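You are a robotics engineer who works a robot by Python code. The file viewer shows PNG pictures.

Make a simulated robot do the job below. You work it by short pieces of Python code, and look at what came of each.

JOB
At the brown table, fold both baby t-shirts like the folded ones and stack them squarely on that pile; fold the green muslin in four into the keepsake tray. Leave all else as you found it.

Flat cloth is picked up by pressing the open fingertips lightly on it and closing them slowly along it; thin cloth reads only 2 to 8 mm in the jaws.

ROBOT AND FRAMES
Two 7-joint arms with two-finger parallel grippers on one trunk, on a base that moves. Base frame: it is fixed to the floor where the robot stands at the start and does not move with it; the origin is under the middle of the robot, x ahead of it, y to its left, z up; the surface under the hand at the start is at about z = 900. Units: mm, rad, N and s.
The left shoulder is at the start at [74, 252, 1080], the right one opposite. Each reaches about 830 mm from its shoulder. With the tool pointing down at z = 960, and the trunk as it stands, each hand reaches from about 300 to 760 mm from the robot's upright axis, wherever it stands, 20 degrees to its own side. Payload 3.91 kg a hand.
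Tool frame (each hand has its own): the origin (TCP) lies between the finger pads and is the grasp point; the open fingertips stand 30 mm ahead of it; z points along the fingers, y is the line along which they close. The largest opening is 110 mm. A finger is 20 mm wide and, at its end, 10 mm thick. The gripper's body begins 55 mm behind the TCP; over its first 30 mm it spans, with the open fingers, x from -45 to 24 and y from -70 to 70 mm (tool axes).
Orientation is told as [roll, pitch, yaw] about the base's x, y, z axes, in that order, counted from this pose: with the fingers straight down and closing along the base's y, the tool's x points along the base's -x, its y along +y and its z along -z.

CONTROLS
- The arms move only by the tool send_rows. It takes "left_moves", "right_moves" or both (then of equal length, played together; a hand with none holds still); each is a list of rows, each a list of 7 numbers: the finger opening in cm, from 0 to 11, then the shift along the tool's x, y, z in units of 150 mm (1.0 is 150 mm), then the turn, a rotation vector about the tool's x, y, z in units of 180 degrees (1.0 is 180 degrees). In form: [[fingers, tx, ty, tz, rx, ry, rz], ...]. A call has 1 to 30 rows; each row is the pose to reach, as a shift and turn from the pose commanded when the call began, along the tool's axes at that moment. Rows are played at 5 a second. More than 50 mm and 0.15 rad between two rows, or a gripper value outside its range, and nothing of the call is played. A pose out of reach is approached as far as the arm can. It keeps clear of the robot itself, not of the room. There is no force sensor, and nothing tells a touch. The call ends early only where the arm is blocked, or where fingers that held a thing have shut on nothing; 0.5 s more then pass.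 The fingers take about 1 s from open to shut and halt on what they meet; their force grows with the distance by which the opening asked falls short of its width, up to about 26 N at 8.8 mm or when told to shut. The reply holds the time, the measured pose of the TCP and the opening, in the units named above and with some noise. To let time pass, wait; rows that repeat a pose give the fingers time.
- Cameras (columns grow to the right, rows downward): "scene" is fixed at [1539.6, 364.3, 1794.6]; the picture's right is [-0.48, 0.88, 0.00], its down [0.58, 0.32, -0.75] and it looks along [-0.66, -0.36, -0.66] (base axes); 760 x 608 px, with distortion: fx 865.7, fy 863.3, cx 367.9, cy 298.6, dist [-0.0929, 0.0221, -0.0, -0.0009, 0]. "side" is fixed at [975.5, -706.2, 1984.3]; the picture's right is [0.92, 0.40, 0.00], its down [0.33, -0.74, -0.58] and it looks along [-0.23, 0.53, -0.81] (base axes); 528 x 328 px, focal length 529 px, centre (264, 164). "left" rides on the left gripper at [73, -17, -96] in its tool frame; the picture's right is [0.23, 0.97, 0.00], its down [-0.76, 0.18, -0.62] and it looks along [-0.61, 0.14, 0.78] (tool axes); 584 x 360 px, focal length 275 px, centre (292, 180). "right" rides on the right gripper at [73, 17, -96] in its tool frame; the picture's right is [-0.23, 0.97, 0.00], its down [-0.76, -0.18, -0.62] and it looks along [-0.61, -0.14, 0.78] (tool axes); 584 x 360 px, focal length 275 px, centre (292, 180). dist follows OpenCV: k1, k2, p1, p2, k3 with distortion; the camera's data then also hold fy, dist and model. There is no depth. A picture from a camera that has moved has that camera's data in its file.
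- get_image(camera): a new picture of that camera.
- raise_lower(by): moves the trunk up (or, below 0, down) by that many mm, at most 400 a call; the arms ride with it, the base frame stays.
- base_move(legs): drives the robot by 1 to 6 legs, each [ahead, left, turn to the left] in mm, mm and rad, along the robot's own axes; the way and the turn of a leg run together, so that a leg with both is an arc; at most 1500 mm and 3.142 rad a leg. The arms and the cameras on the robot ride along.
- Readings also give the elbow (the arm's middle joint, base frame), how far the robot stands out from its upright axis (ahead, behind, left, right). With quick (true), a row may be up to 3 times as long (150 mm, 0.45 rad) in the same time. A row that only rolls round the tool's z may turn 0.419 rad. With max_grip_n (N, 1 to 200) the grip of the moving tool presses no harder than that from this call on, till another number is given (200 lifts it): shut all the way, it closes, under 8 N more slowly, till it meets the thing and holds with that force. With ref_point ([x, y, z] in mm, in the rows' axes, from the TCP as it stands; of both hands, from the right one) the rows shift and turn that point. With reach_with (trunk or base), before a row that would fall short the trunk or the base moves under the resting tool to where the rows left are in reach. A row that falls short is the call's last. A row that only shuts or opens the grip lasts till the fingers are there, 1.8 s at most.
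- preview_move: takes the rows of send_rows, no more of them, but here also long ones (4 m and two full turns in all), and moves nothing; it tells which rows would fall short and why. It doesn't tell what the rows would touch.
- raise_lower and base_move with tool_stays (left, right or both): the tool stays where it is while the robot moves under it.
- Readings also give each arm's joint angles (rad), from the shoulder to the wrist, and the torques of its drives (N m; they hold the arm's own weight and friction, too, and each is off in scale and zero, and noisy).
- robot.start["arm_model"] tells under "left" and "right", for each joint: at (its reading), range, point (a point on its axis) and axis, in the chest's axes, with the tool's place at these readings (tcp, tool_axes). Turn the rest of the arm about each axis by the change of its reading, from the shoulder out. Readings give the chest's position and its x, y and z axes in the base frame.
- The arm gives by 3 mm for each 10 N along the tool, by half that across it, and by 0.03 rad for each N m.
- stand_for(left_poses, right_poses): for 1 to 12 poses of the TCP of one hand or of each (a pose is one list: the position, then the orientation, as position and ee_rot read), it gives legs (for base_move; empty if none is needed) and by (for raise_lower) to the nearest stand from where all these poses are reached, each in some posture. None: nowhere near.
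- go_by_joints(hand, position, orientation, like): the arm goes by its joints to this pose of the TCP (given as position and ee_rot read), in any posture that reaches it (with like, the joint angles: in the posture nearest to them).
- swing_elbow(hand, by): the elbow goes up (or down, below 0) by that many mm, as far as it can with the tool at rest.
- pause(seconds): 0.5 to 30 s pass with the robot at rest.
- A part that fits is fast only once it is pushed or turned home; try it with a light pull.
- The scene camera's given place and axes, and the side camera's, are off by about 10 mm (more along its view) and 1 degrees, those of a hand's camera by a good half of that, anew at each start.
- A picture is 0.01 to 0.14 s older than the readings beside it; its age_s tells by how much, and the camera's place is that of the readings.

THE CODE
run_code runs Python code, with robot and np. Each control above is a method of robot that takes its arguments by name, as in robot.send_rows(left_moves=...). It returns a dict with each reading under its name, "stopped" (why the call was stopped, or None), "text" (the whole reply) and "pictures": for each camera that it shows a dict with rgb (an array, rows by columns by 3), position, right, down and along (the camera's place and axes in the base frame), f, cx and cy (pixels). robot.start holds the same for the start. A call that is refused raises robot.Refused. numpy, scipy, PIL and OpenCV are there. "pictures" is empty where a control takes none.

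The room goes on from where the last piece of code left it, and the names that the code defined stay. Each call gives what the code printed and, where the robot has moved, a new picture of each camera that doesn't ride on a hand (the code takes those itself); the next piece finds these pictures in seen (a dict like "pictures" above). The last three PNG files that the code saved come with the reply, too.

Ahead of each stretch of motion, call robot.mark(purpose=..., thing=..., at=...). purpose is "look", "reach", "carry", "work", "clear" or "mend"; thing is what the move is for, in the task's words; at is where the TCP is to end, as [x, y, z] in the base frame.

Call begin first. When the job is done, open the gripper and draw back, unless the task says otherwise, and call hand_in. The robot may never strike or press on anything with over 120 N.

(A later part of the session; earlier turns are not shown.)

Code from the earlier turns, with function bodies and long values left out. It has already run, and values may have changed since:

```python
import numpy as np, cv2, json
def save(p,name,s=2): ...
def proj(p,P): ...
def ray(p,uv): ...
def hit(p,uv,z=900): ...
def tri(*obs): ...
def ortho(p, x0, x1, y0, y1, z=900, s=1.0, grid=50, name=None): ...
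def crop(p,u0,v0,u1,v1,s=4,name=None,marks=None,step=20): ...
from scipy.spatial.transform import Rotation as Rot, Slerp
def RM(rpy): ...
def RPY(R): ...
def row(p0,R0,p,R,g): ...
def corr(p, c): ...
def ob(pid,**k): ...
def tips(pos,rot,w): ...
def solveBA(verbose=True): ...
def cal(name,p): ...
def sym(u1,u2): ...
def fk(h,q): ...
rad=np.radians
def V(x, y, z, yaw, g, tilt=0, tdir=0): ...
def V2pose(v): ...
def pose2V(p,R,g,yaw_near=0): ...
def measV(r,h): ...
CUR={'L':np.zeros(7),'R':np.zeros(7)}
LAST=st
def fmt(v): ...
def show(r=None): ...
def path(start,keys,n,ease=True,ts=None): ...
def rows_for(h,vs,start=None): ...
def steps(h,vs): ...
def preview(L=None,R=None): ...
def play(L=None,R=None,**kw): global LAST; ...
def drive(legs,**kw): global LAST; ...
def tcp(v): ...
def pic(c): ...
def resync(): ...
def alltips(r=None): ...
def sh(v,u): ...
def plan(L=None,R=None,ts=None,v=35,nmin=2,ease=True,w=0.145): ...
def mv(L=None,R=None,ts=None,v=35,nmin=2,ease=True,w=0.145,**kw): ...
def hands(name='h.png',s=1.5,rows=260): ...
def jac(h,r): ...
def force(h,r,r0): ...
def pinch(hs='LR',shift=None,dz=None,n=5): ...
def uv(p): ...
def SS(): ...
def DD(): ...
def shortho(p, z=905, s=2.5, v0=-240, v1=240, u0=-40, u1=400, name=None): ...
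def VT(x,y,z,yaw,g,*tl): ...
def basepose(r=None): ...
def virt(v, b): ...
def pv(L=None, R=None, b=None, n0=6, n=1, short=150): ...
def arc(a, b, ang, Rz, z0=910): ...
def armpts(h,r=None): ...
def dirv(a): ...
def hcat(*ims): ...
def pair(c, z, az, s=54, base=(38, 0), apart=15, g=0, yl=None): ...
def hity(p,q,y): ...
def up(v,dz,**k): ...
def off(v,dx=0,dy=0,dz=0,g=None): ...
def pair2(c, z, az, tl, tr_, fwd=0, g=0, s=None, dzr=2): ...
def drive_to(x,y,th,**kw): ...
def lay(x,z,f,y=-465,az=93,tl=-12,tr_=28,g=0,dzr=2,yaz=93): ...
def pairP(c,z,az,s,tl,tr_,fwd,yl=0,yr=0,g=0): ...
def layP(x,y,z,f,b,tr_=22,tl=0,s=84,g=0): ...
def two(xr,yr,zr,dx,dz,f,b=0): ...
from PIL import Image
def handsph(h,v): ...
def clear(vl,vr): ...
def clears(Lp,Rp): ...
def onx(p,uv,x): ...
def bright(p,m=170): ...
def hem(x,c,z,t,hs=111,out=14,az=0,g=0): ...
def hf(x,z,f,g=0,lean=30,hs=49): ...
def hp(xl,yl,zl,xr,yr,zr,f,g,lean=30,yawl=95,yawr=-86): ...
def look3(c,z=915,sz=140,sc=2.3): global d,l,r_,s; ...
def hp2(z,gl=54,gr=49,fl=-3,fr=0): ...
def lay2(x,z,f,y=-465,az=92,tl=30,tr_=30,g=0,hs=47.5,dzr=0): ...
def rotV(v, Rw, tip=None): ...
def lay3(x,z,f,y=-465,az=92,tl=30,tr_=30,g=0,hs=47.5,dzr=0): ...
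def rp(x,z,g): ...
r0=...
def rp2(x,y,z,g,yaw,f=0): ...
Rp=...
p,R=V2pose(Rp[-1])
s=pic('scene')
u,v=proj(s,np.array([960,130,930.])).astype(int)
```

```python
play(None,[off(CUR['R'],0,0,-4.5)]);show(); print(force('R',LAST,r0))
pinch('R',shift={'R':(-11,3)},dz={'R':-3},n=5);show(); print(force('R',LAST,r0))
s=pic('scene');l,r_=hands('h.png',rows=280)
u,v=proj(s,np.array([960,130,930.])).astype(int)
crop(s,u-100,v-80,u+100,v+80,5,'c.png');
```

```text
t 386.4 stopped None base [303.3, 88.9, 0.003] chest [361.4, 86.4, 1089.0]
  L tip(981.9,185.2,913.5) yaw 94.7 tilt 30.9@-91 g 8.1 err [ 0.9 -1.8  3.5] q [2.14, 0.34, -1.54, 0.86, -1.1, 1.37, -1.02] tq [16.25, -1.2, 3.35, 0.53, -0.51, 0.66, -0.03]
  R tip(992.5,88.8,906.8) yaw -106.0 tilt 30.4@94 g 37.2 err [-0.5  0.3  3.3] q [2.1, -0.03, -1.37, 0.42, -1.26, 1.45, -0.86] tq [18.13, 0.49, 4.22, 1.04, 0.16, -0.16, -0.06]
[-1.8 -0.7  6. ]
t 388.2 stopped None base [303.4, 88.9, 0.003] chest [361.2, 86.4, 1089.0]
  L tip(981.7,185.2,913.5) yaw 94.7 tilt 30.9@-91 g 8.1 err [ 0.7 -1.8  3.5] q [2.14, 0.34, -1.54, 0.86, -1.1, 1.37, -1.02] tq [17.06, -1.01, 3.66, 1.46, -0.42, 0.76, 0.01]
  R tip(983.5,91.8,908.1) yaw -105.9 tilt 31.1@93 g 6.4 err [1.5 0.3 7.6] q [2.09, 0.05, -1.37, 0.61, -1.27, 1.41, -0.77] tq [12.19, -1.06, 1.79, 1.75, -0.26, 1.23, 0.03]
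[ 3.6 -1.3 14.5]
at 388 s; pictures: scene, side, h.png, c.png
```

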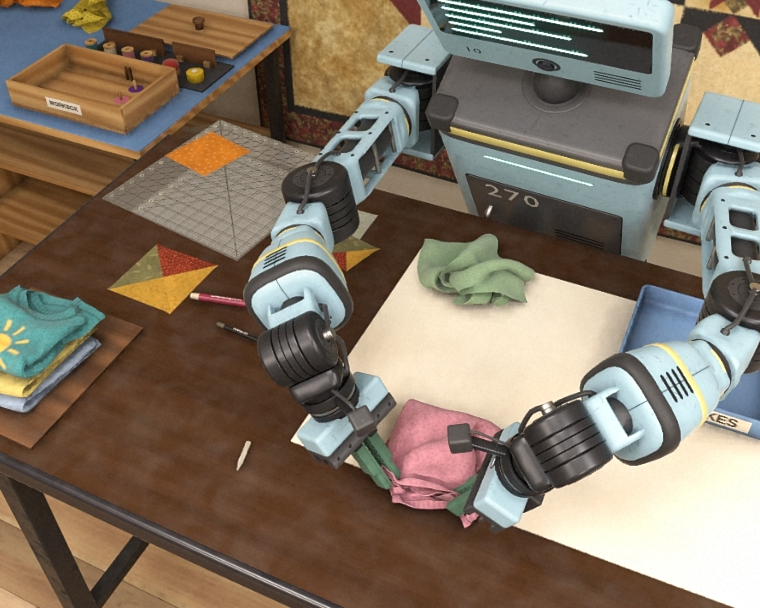

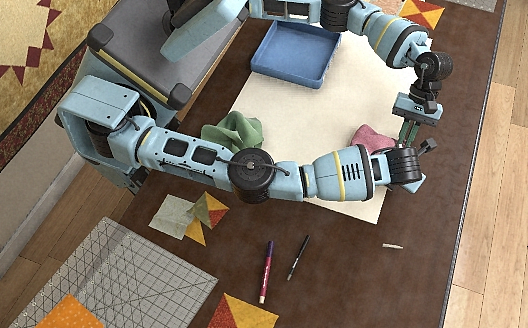

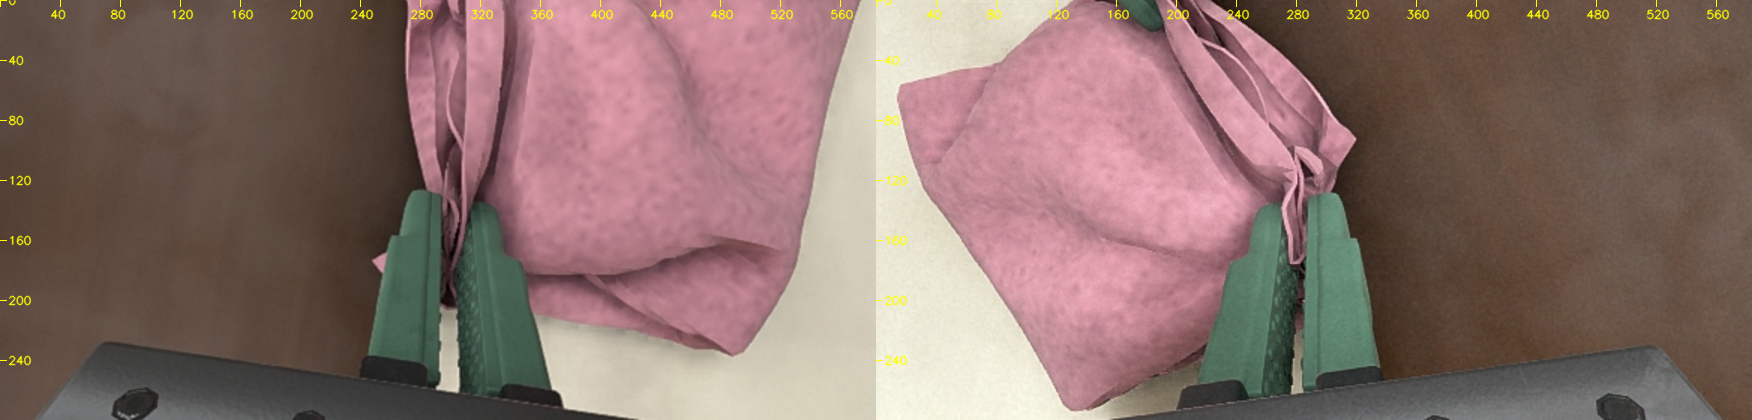

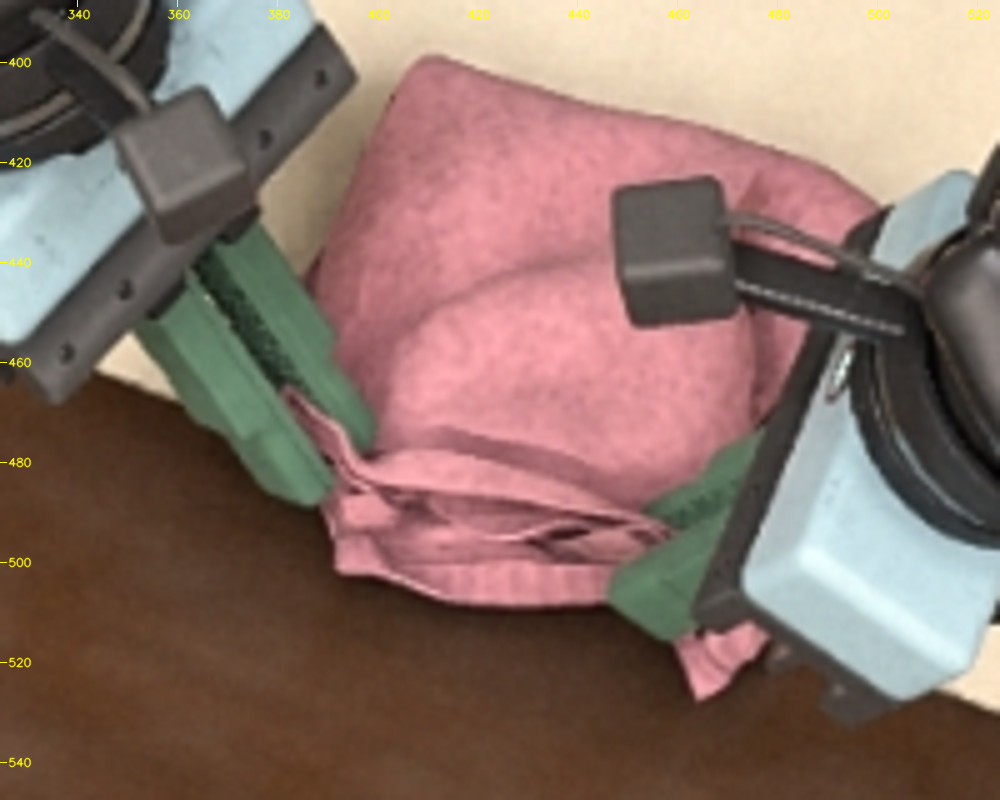

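```python
def lay3(x,z,f,y=-465,az=92,tl=30,tr_=30,g=0,hs=47.5,dzr=0,dyr=-8):
    dd=dirv(az)*hs; Rw=Rot.from_rotvec(-rad(f)*np.array([*dirv(az),0])).as_matrix()
    a=VT(x+dd[0],y+dd[1],z,az,g,(tl,az+180)); b=VT(x-dd[0],y-dd[1],z+dzr,az-180+dyr,g,(tr_,az))
    return rotV(a,Rw),rotV(b,Rw)
ks=[lay3(978,935,-2,y=139,az=92,dyr=-16,dzr=-5),lay3(962,985,0,y=138,az=92,dyr=-12,dzr=-3),lay3(945,1045,8,y=134,dzr=-2),lay3(945,1130,22,y=125,dzr=-2)]
Lp,Rp=plan([k[0] for k in ks],[k[1] for k in ks],v=26)
print(len(Lp),clears(Lp,Rp))
if preview(Lp,Rp):
    robot.mark(purpose='carry',thing='folded pink t-shirt to the pile',at=tcp(Lp[-1]))
    play(Lp,Rp);show()
    s=pic('scene');d=pic('side');l,r_=hands('h.png',rows=360)
    u,v=proj(s,np.array([945,125,1060.])).astype(int)
    crop(s,u-110,v-100,u+110,v+100,4.5,'c.png');
```

```text
12 [48.0, 47.0, 45.0, 44.0, 42.0, 41.0, 40.0, 39.0, 39.0, 39.0, 39.0, 39.0]
L max step [24.316  0.062]
R max step [25.028  0.077]
every row is in reach
t 391.8 stopped None base [303.3, 88.9, 0.003] chest [362.4, 86.5, 1088.8]
  L tip(944.2,171.8,1127.9) yaw 86.0 tilt 36.2@-56 g 7.7 err [ 0.8 -0.7 -2.1] q [2.51, 0.52, -1.51, 1.3, -1.21, 1.27, -0.79] tq [20.25, -2.94, 8.53, -1.74, -0.17, -0.56, -0.03]
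  R tip(946.5,78.8,1128.2) yaw -90.0 tilt 36.4@59 g 4.3 err [-0.1  1.2  0.2] q [2.39, 0.31, -1.29, 1.18, -1.4, 1.37, -0.62] tq [19.38, 0.81, 8.11, -0.74, 0.19, -0.61, -0.04]
at 393 s; pictures: scene, side, h.png, c.png
```

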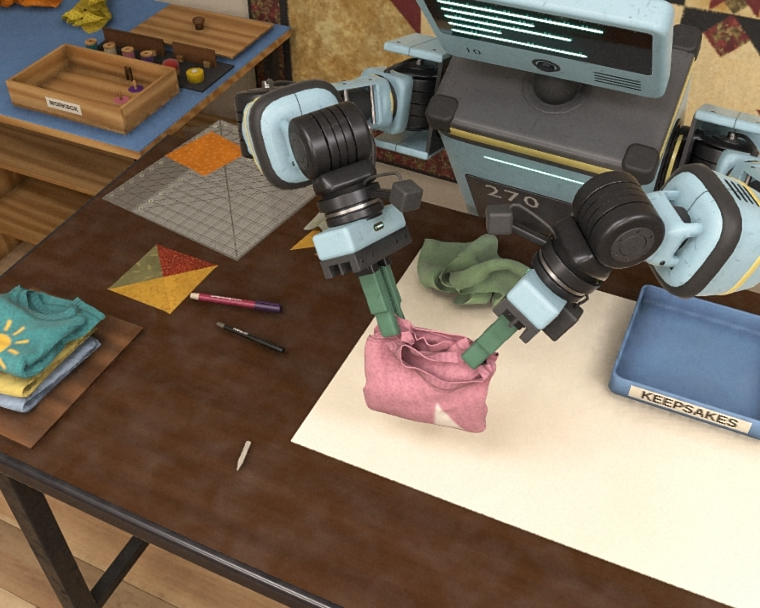

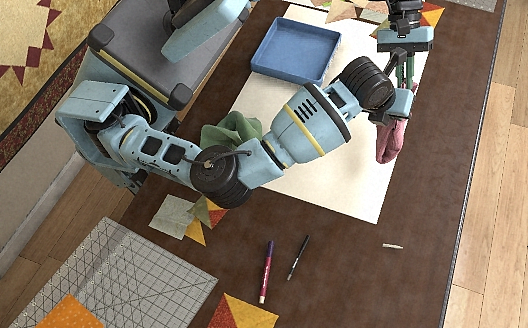

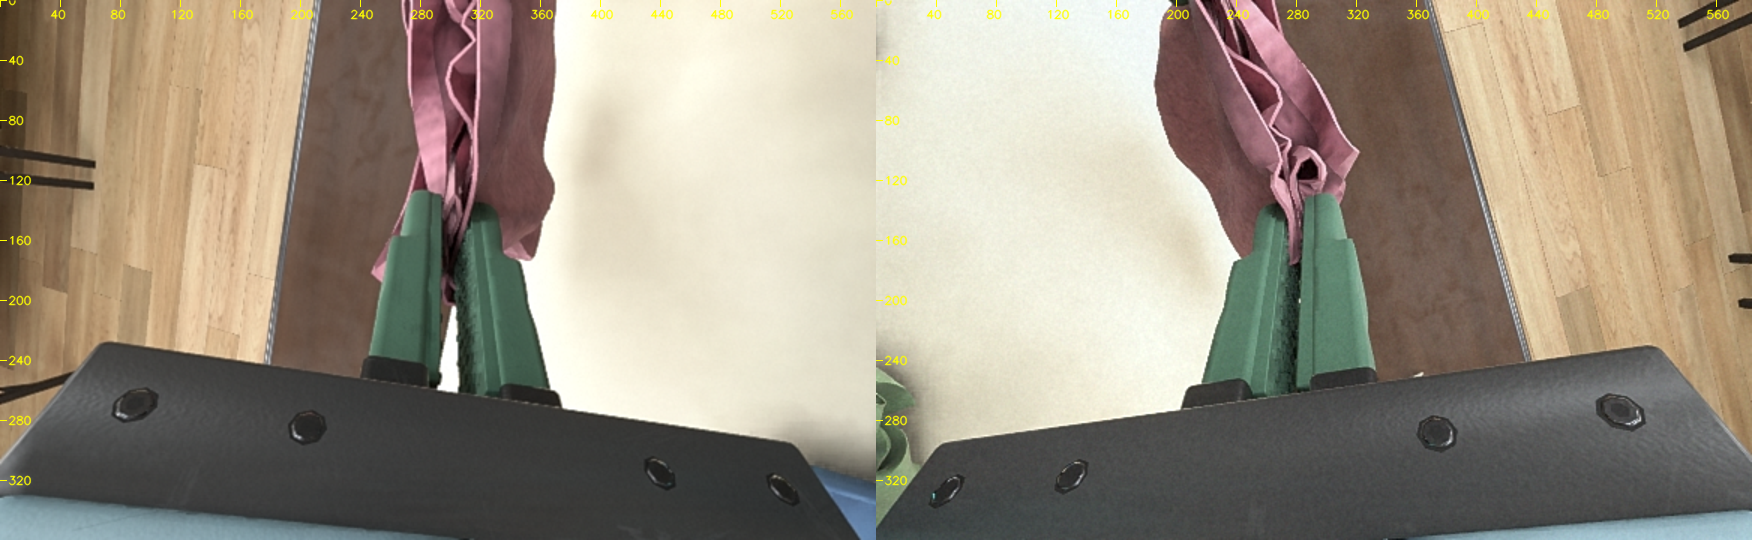

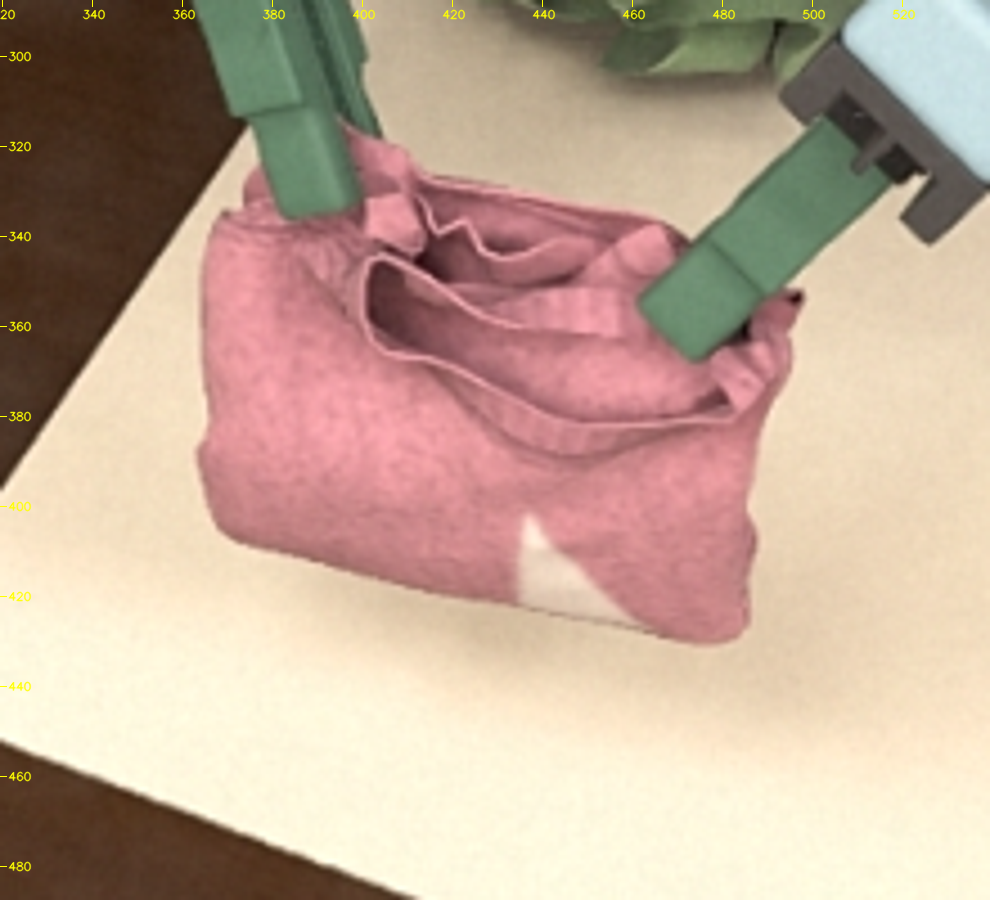

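```python
for uv in ((369,406),(485,428),(364,388),(487,410),(366,336),(494,365)):
    print(uv,[onx(s,uv,x).round(0) for x in (930,945)])
crop(d,350,90,440,180,9,'c.png')
robot.mark(purpose='carry',thing='folded pink t-shirt to the pile',at=[914,-260,1150])
drive_to(272,-320,-0.03); show()
s=pic('scene');d=pic('side')
Image.fromarray(hcat(crop(s,0,160,300,460,3),crop(d,240,150,440,328,5))).save('o.png')
```

```text
(369, 406) [array([930.,  37., 967.]), array([945.,  45., 987.])]
(485, 428) [array([ 930.,  190., 1009.]), array([ 945.,  194., 1028.])]
(364, 388) [array([930.,  30., 998.]), array([ 945.,   39., 1017.])]
(487, 410) [array([ 930.,  190., 1041.]), array([ 945.,  194., 1060.])]
(366, 336) [array([ 930.,   35., 1091.]), array([ 945.,   43., 1108.])]
(494, 365) [array([ 930.,  191., 1117.]), array([ 945.,  195., 1134.])]
t 397.2 stopped None base [269.8, -314.8, -0.043] chest [328.3, -318.9, 1088.5]
  L tip(913.2,-254.8,1127.2) yaw 83.9 tilt 36.2@-58 g 7.7 err [0. 0. 0.] q [2.51, 0.52, -1.51, 1.3, -1.21, 1.27, -0.79] tq [20.35, -2.19, 8.87, -1.31, -0.09, -0.42, -0.04]
  R tip(911.9,-347.6,1128.0) yaw -92.1 tilt 36.4@57 g 4.3 err [0. 0. 0.] q [2.39, 0.31, -1.29, 1.18, -1.4, 1.37, -0.63] tq [19.31, 1.08, 8.2, -0.05, 0.21, -0.61, 0.02]
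at 397 s; pictures: scene, side, c.png, o.png
```

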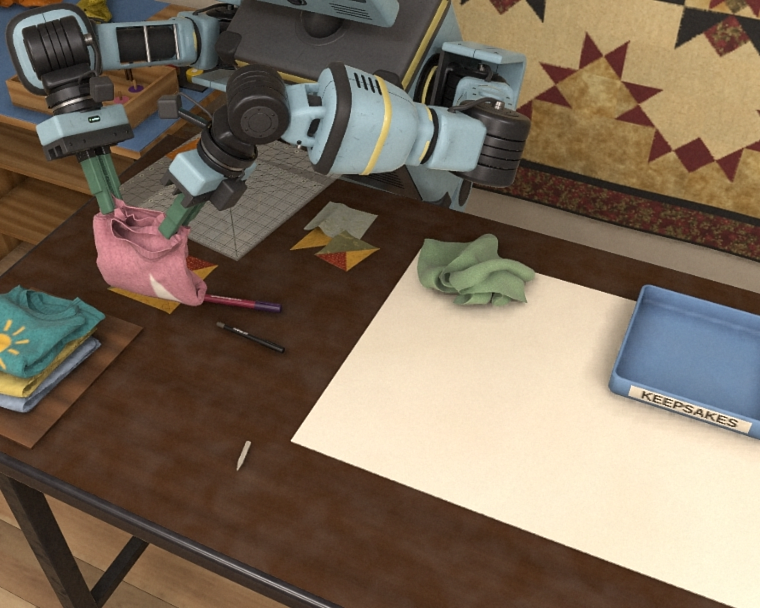

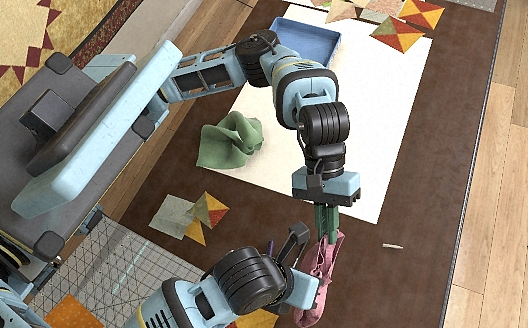

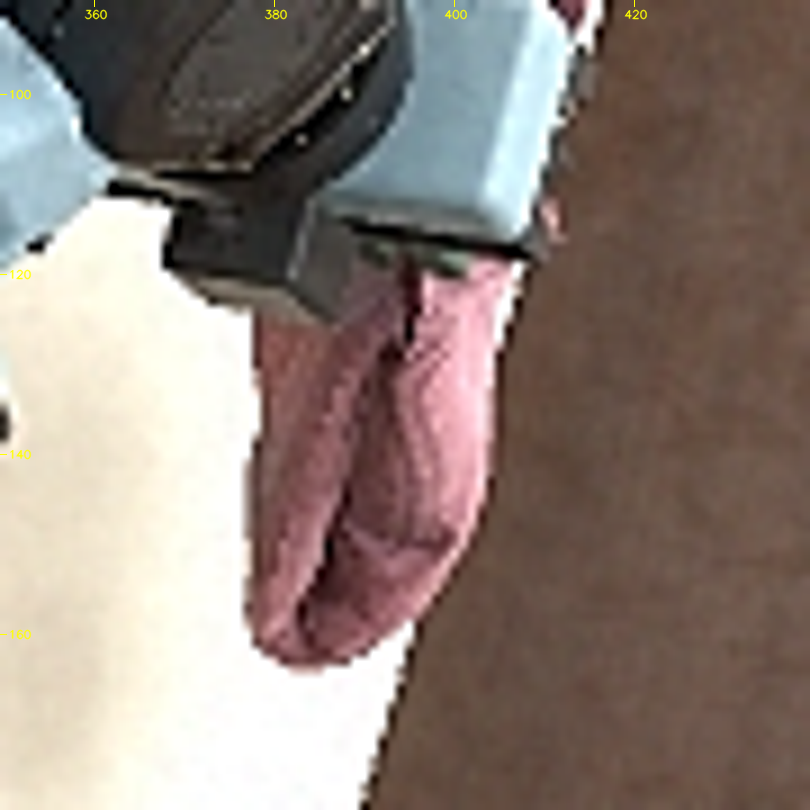

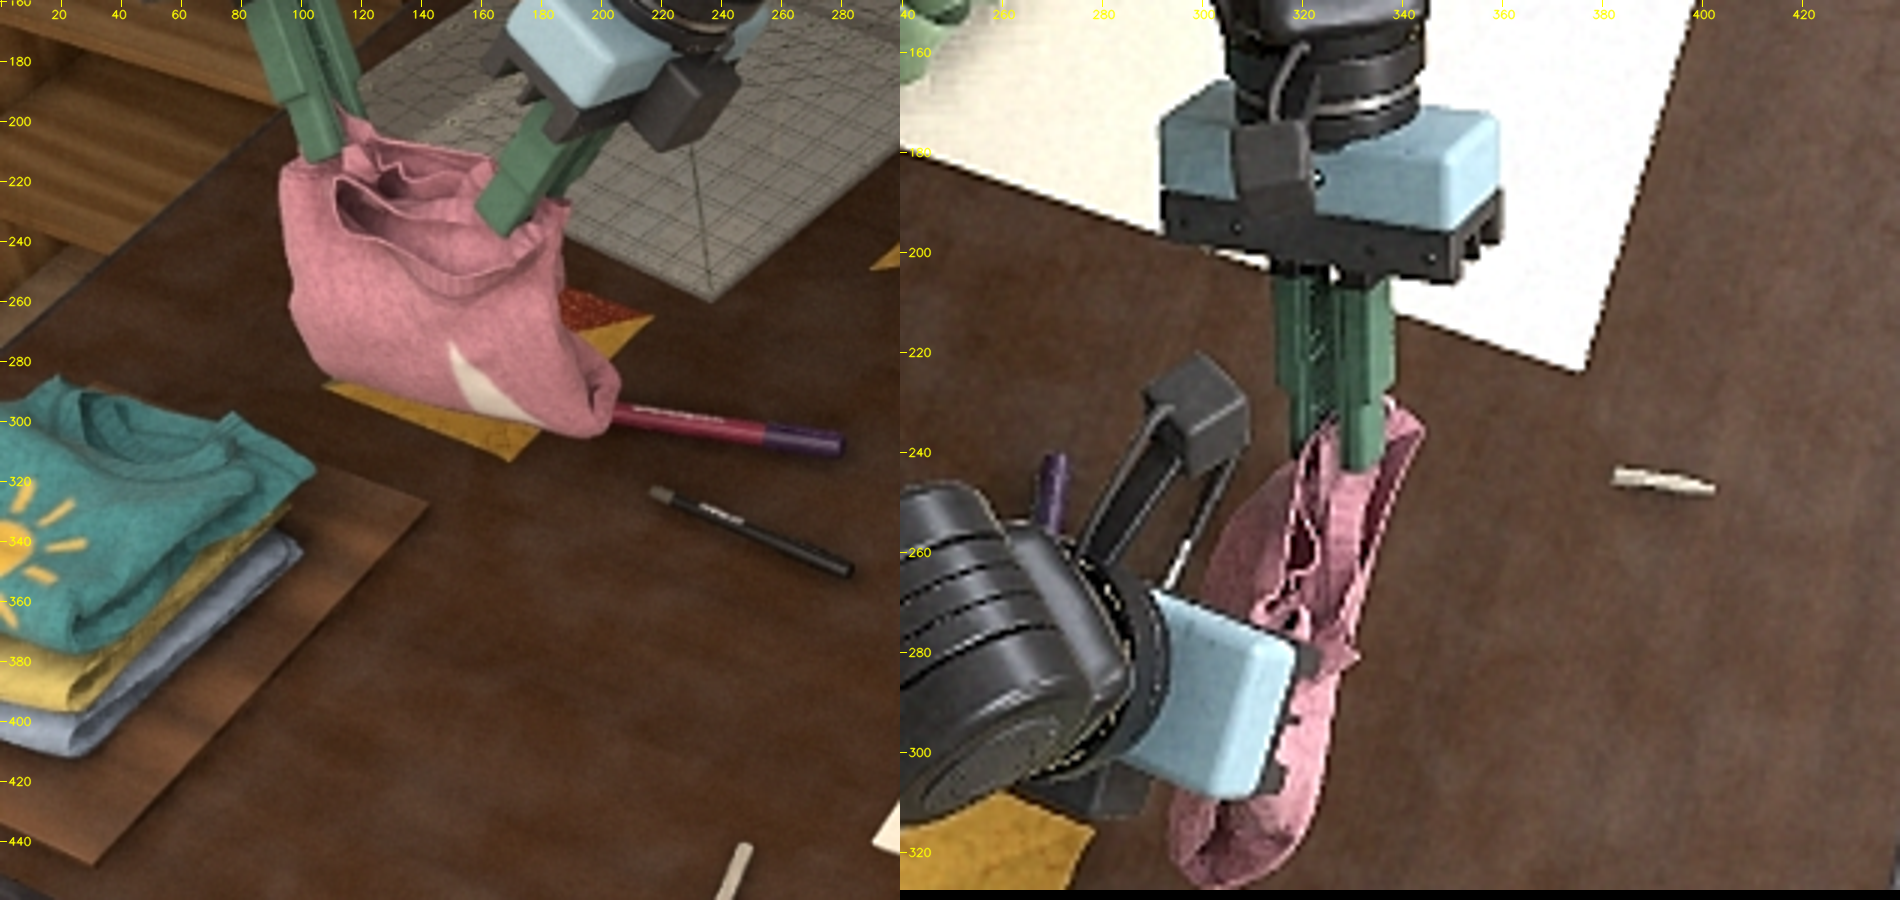

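```python
YC=-461
def lk(x,z,f,g=0,y=None,az=92): return lay3(x,z,f,y=YC if y is None else y,az=az,g=g,dzr=0)
for X,F in ((1105,68),(1100,68),(1105,74)):
    ks=[lk(990,1160,42,y=-390,az=90),lk(1060,1160,58,y=-448),lk(X,1142,F)]
    Lp,Rp=plan([k[0] for k in ks],[k[1] for k in ks],v=30)
    print(X,F,len(Lp),min(clears(Lp,Rp)),preview(Lp,Rp))
```

```text
L max step [27.14   0.083]
R max step [27.757  0.081]
every row is in reach
1105 68 12 37.0 True
L max step [28.788  0.088]
R max step [29.531  0.086]
every row is in reach
1100 68 11 37.0 True
L max step [27.809  0.1  ]
R max step [28.425  0.102]
every row is in reach
1105 74 12 37.0 True
at 397 s; pictures: scene, side
```

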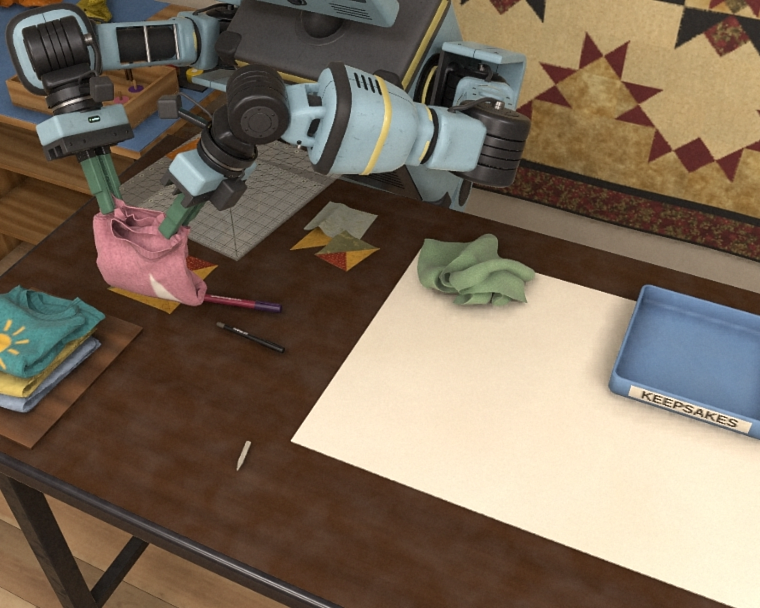

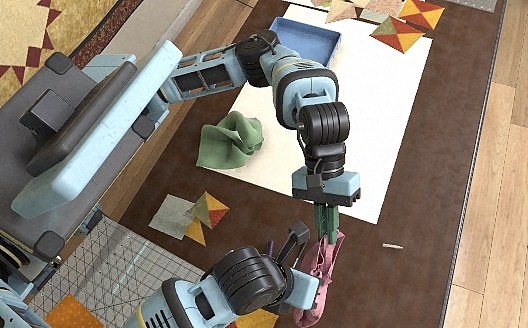

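```python
ks=[lk(990,1160,42,y=-390,az=90),lk(1058,1160,58,y=-448),lk(1098,1142,66)]
Lp,Rp=plan([k[0] for k in ks],[k[1] for k in ks],v=26)
if preview(Lp,Rp):
    robot.mark(purpose='carry',thing='folded pink t-shirt onto the pile',at=tcp(Lp[-1]))
    play(Lp,Rp);show()
    s=pic('scene');d=pic('side');l,r_=hands('h.png',rows=360)
    crop(s,0,160,240,460,3.3,'c.png');
```

```text
L max step [24.414  0.078]
R max step [25.021  0.077]
every row is in reach
t 400.2 stopped None base [269.8, -315.0, -0.043] chest [328.4, -319.1, 1088.5]
  L tip(1096.9,-412.7,1138.9) yaw 72.6 tilt 68.7@-30 g 7.6 err [ 0.6  0.8 -3.1] q [2.37, -0.08, -1.61, 0.58, -1.7, 0.58, -1.02] tq [24.21, 0.63, 5.92, -1.4, -0.35, -0.96, -0.1]
  R tip(1101.5,-507.1,1142.1) yaw -75.6 tilt 69.4@35 g 4.3 err [1.8 1.4 0.1] q [2.18, 0.39, -1.1, 0.78, -1.5, 0.8, -1.61] tq [22.3, -0.25, 6.56, 2.57, 0.46, -0.81, 0.04]
at 401 s; pictures: scene, side, h.png, c.png
```

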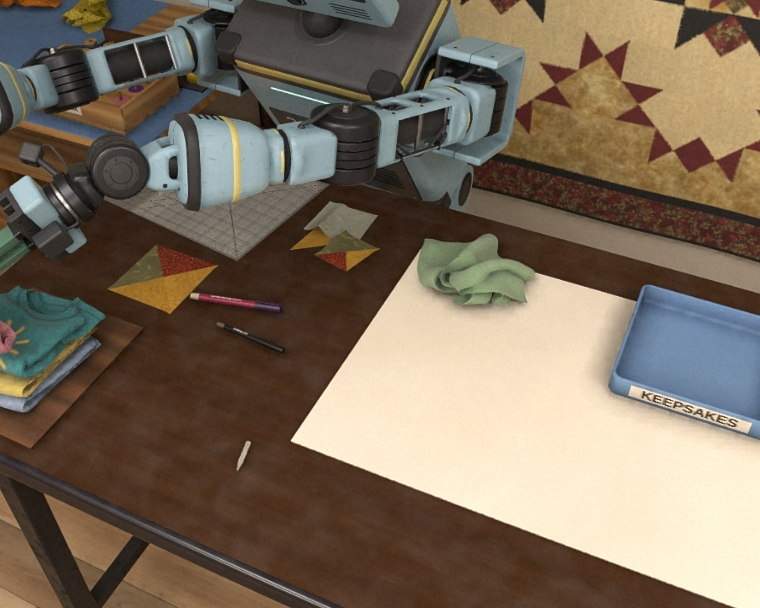

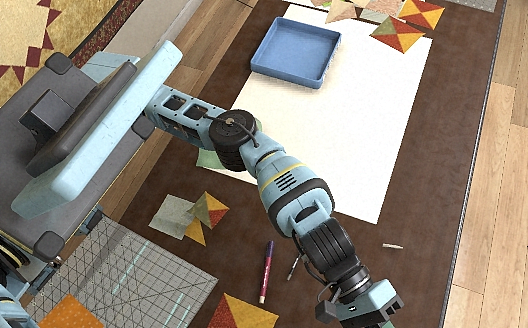

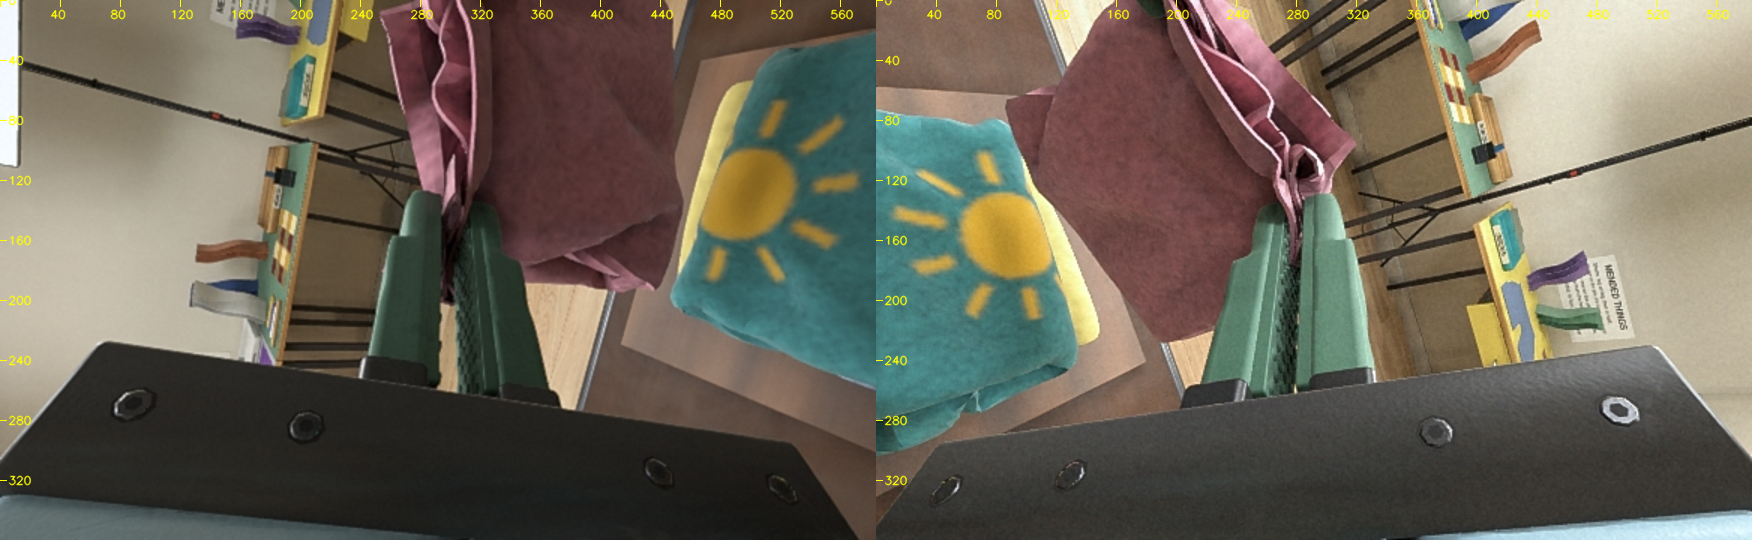

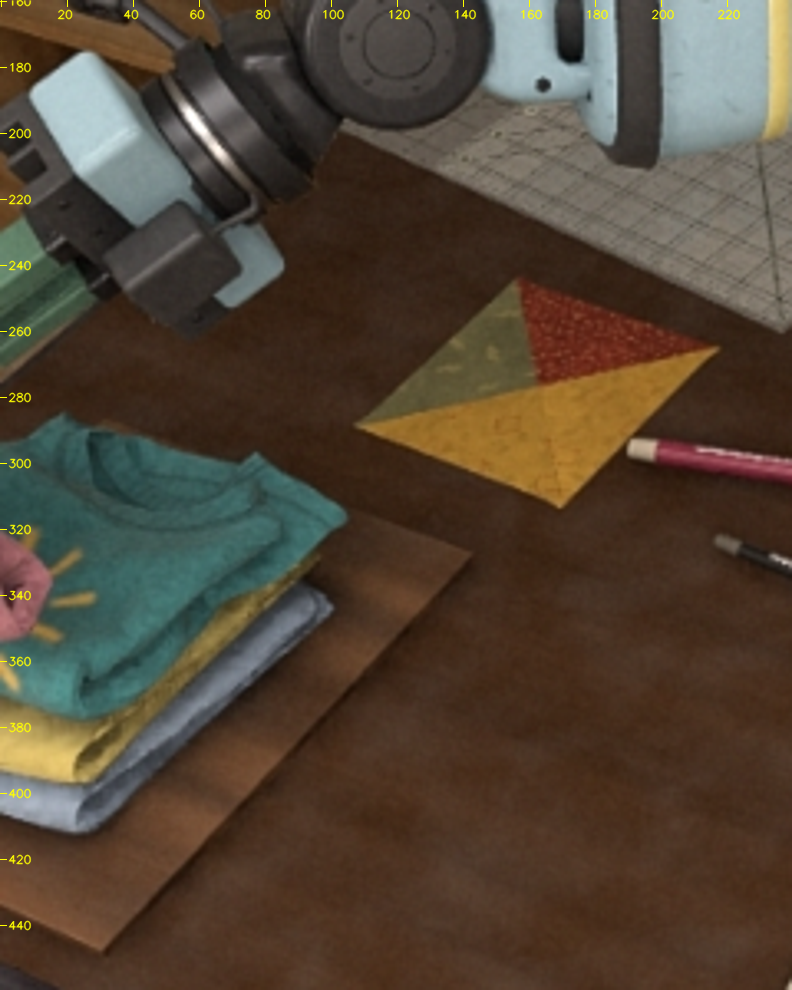

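```python
print('pink LL',tri((l,(436,192)),(r_,(88,66))), tri((l,(436,192)),(s,(14,337))))
print('teal FL',tri((l,(448,198)),(r_,(84,82))))
print('teal FR',tri((l,(510,38)),(r_,(133,238))))
print('yel FR',tri((l,(489,56)),(r_,(147,226))))
print('board FR',tri((l,(467,40)),(r_,(179,241))))
print('pink LR',[onx(r_,(183,227),x).round(0) for x in (1100,1110,1120,1130)])
print('pink mid',[onx(l,(454,130),x).round(0) for x in (1090,1100,1110,1120)],[onx(r_,(110,130),x).round(0) for x in (1090,1100,1110,1120)])
Image.fromarray(np.hstack([crop(bright(l),380,0,584,260,4),crop(bright(r_),0,30,220,290,4)])).save('h.png')
```

```text
pink LL (array([1088.1, -401. ,  999.2]), [7.7, 7.7]) (array([1080.6, -400.6, 1026.7]), [0.5, 0.5])
teal FL (array([1099.8, -395.2,  955.9]), [8.2, 8.2])
teal FR (array([1102.3, -543.6,  937.4]), [7.2, 7.2])
yel FR (array([1129.4, -539.7,  911.6]), [6.7, 6.7])
board FR (array([1179. , -576.4,  875.7]), [7.6, 7.6])
pink LR [array([1100., -543., 1020.]), array([1110., -545., 1002.]), array([1120., -548.,  985.]), array([1130., -550.,  967.])]
pink mid [array([1090., -447., 1013.]), array([1100., -450.,  996.]), array([1110., -452.,  978.]), array([1120., -455.,  961.])] [array([1090., -449.,  976.]), array([1100., -443.,  953.]), array([1110., -437.,  930.]), array([1120., -431.,  907.])]
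at 401 s; pictures: h.png
```

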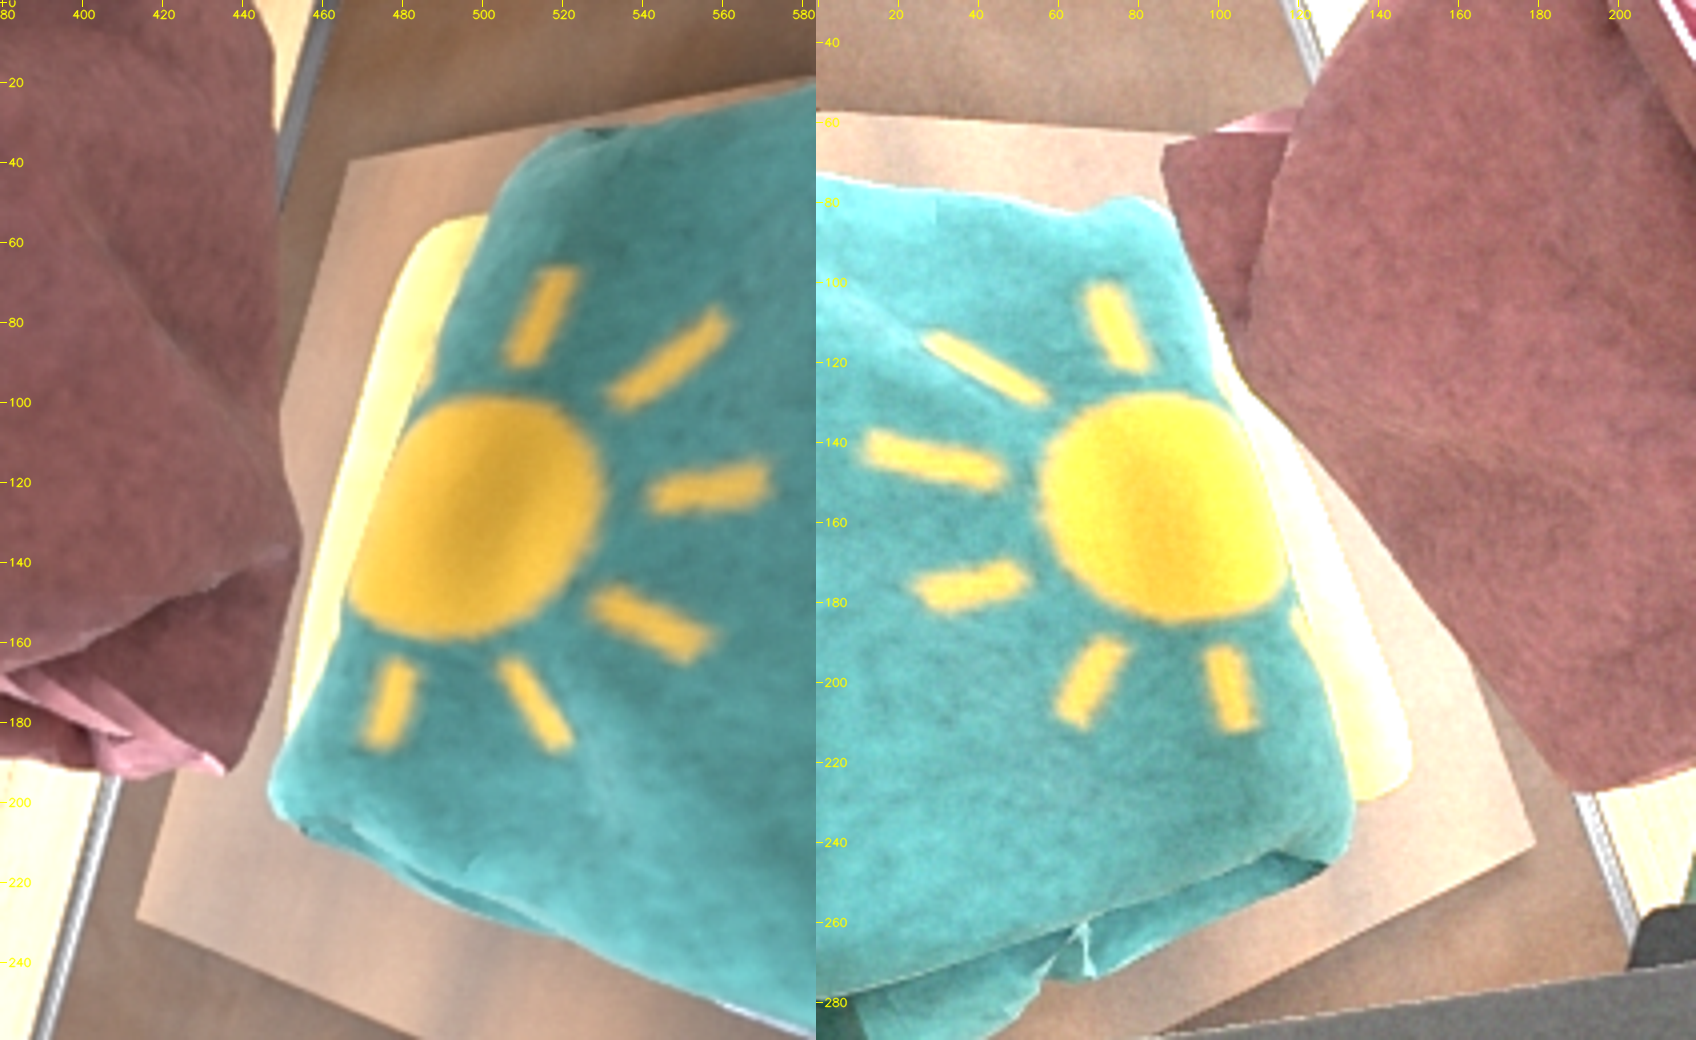

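```python
ks=[lk(1096,1112,66),lk(1075,1088,64),lk(1042,1064,62),lk(1012,1038,60),lk(992,1014,58)]
Lp,Rp=plan([k[0] for k in ks],[k[1] for k in ks],v=20)
print(len(Lp))
if preview(Lp,Rp):
    robot.mark(purpose='carry',thing='folded pink t-shirt onto the pile',at=tcp(lk(975,996,58)[0]))
    play(Lp,Rp);show()
    s=pic('scene');d=pic('side');l,r_=hands('h.png',rows=360)
    crop(s,0,220,180,460,4,'c.png');
```

```text
11
L max step [19.48   0.025]
R max step [19.48   0.025]
every row is in reach
t 403.7 stopped None base [269.8, -315.0, -0.043] chest [328.4, -318.7, 1088.3]
  L tip(989.6,-413.3,1012.9) yaw 75.7 tilt 62.2@-32 g 7.6 err [-0.8  0.2 -1.1] q [2.34, 0.21, -1.79, 1.39, -2.26, 0.69, -0.13] tq [21.63, 0.21, 8.55, -1.88, -0.54, -0.28, -0.09]
  R tip(994.7,-508.0,1014.2) yaw -78.9 tilt 62.6@37 g 4.3 err [1.  0.5 0.2] q [1.99, 0.77, -1.26, 1.52, -1.74, 0.7, -1.06] tq [17.97, 1.05, 9.69, 0.82, 0.19, -0.76, -0.01]
at 404 s; pictures: scene, side, h.png, c.png
```

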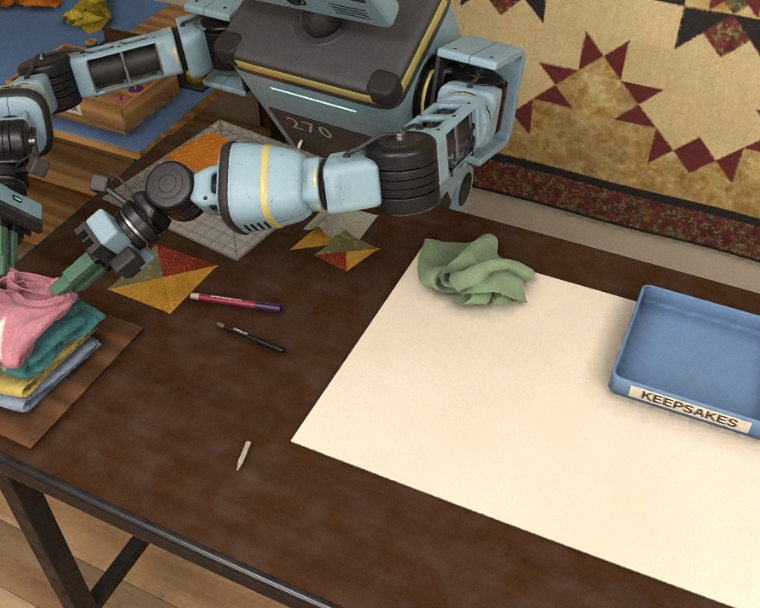

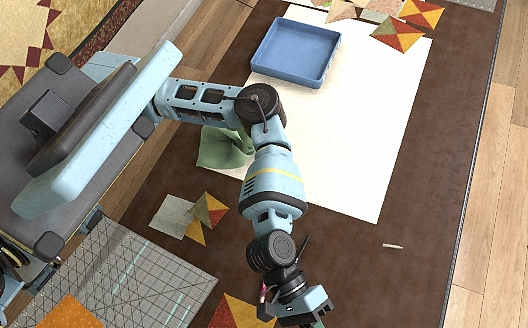

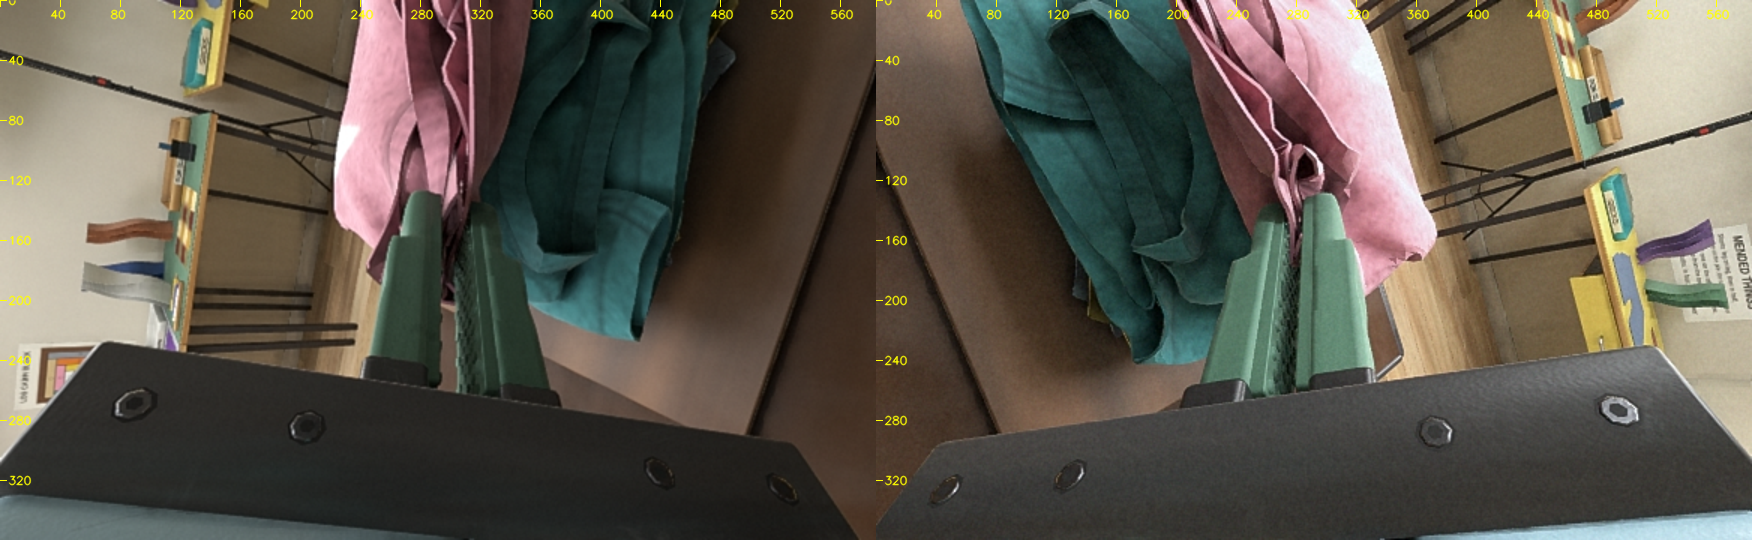

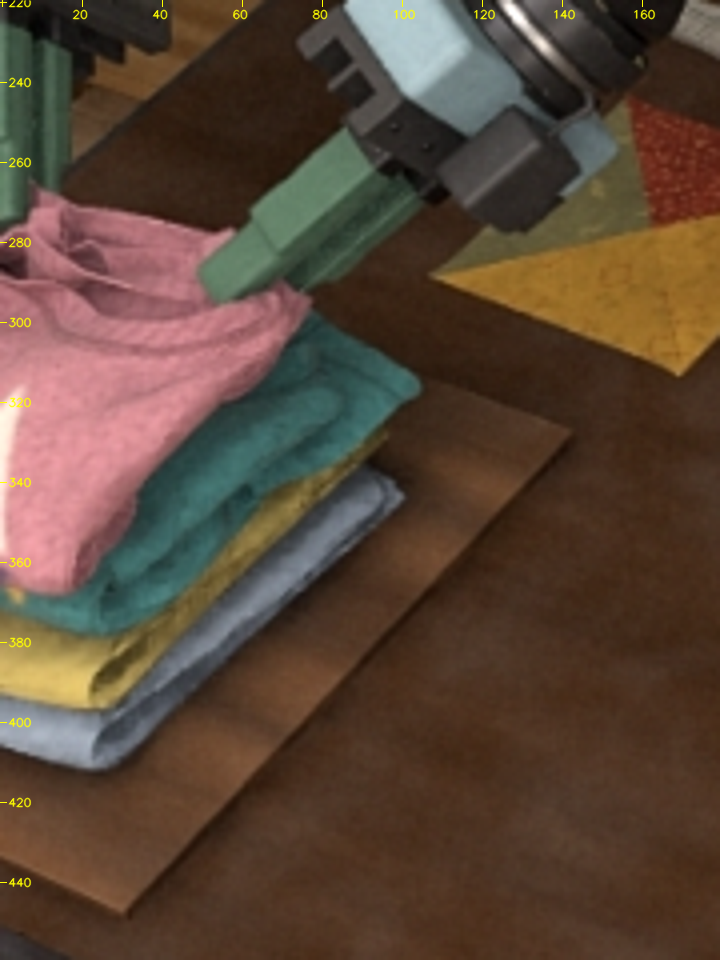

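```python
def ony(p,uv,y):
    a=hit(p,uv,900);o=np.array(p['position']); t=(y-o[1])/(a[1]-o[1]); return o+t*(a-o)
for n,uv in (('pinkFL',(19,366)),('pinkFLtop',(20,355)),('pinkNL',(77,295)),('tealFL',(27,376)),('tealNL',(104,316)),('yelFL',(24,394)),('yelNL',(96,329)),('blueFL',(25,410)),('blueNL',(100,343))):
    print(n,[ony(s,uv,y).round(0) for y in (-390,-396,-402)])
Image.fromarray(np.hstack([crop(bright(l),200,0,500,260,3.2),crop(bright(r_),80,0,380,260,3.2)])).save('h.png')
```

```text
pinkFL [array([1096., -390.,  991.]), array([1092., -396.,  985.]), array([1089., -402.,  979.])]
pinkFLtop [array([1088., -390., 1005.]), array([1085., -396.,  999.]), array([1081., -402.,  993.])]
pinkNL [array([ 973., -390., 1017.]), array([ 969., -396., 1011.]), array([ 964., -402., 1004.])]
tealFL [array([1091., -390.,  967.]), array([1087., -396.,  960.]), array([1083., -402.,  954.])]
tealNL [array([ 939., -390.,  948.]), array([ 935., -396.,  941.]), array([ 930., -402.,  934.])]
yelFL [array([1105., -390.,  945.]), array([1102., -396.,  939.]), array([1098., -402.,  932.])]
yelNL [array([ 960., -390.,  940.]), array([ 955., -396.,  933.]), array([ 951., -402.,  926.])]
blueFL [array([1113., -390.,  921.]), array([1110., -396.,  914.]), array([1106., -402.,  907.])]
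blueNL [array([ 961., -390.,  911.]), array([ 956., -396.,  904.]), array([ 951., -402.,  897.])]
at 404 s; pictures: h.png
```

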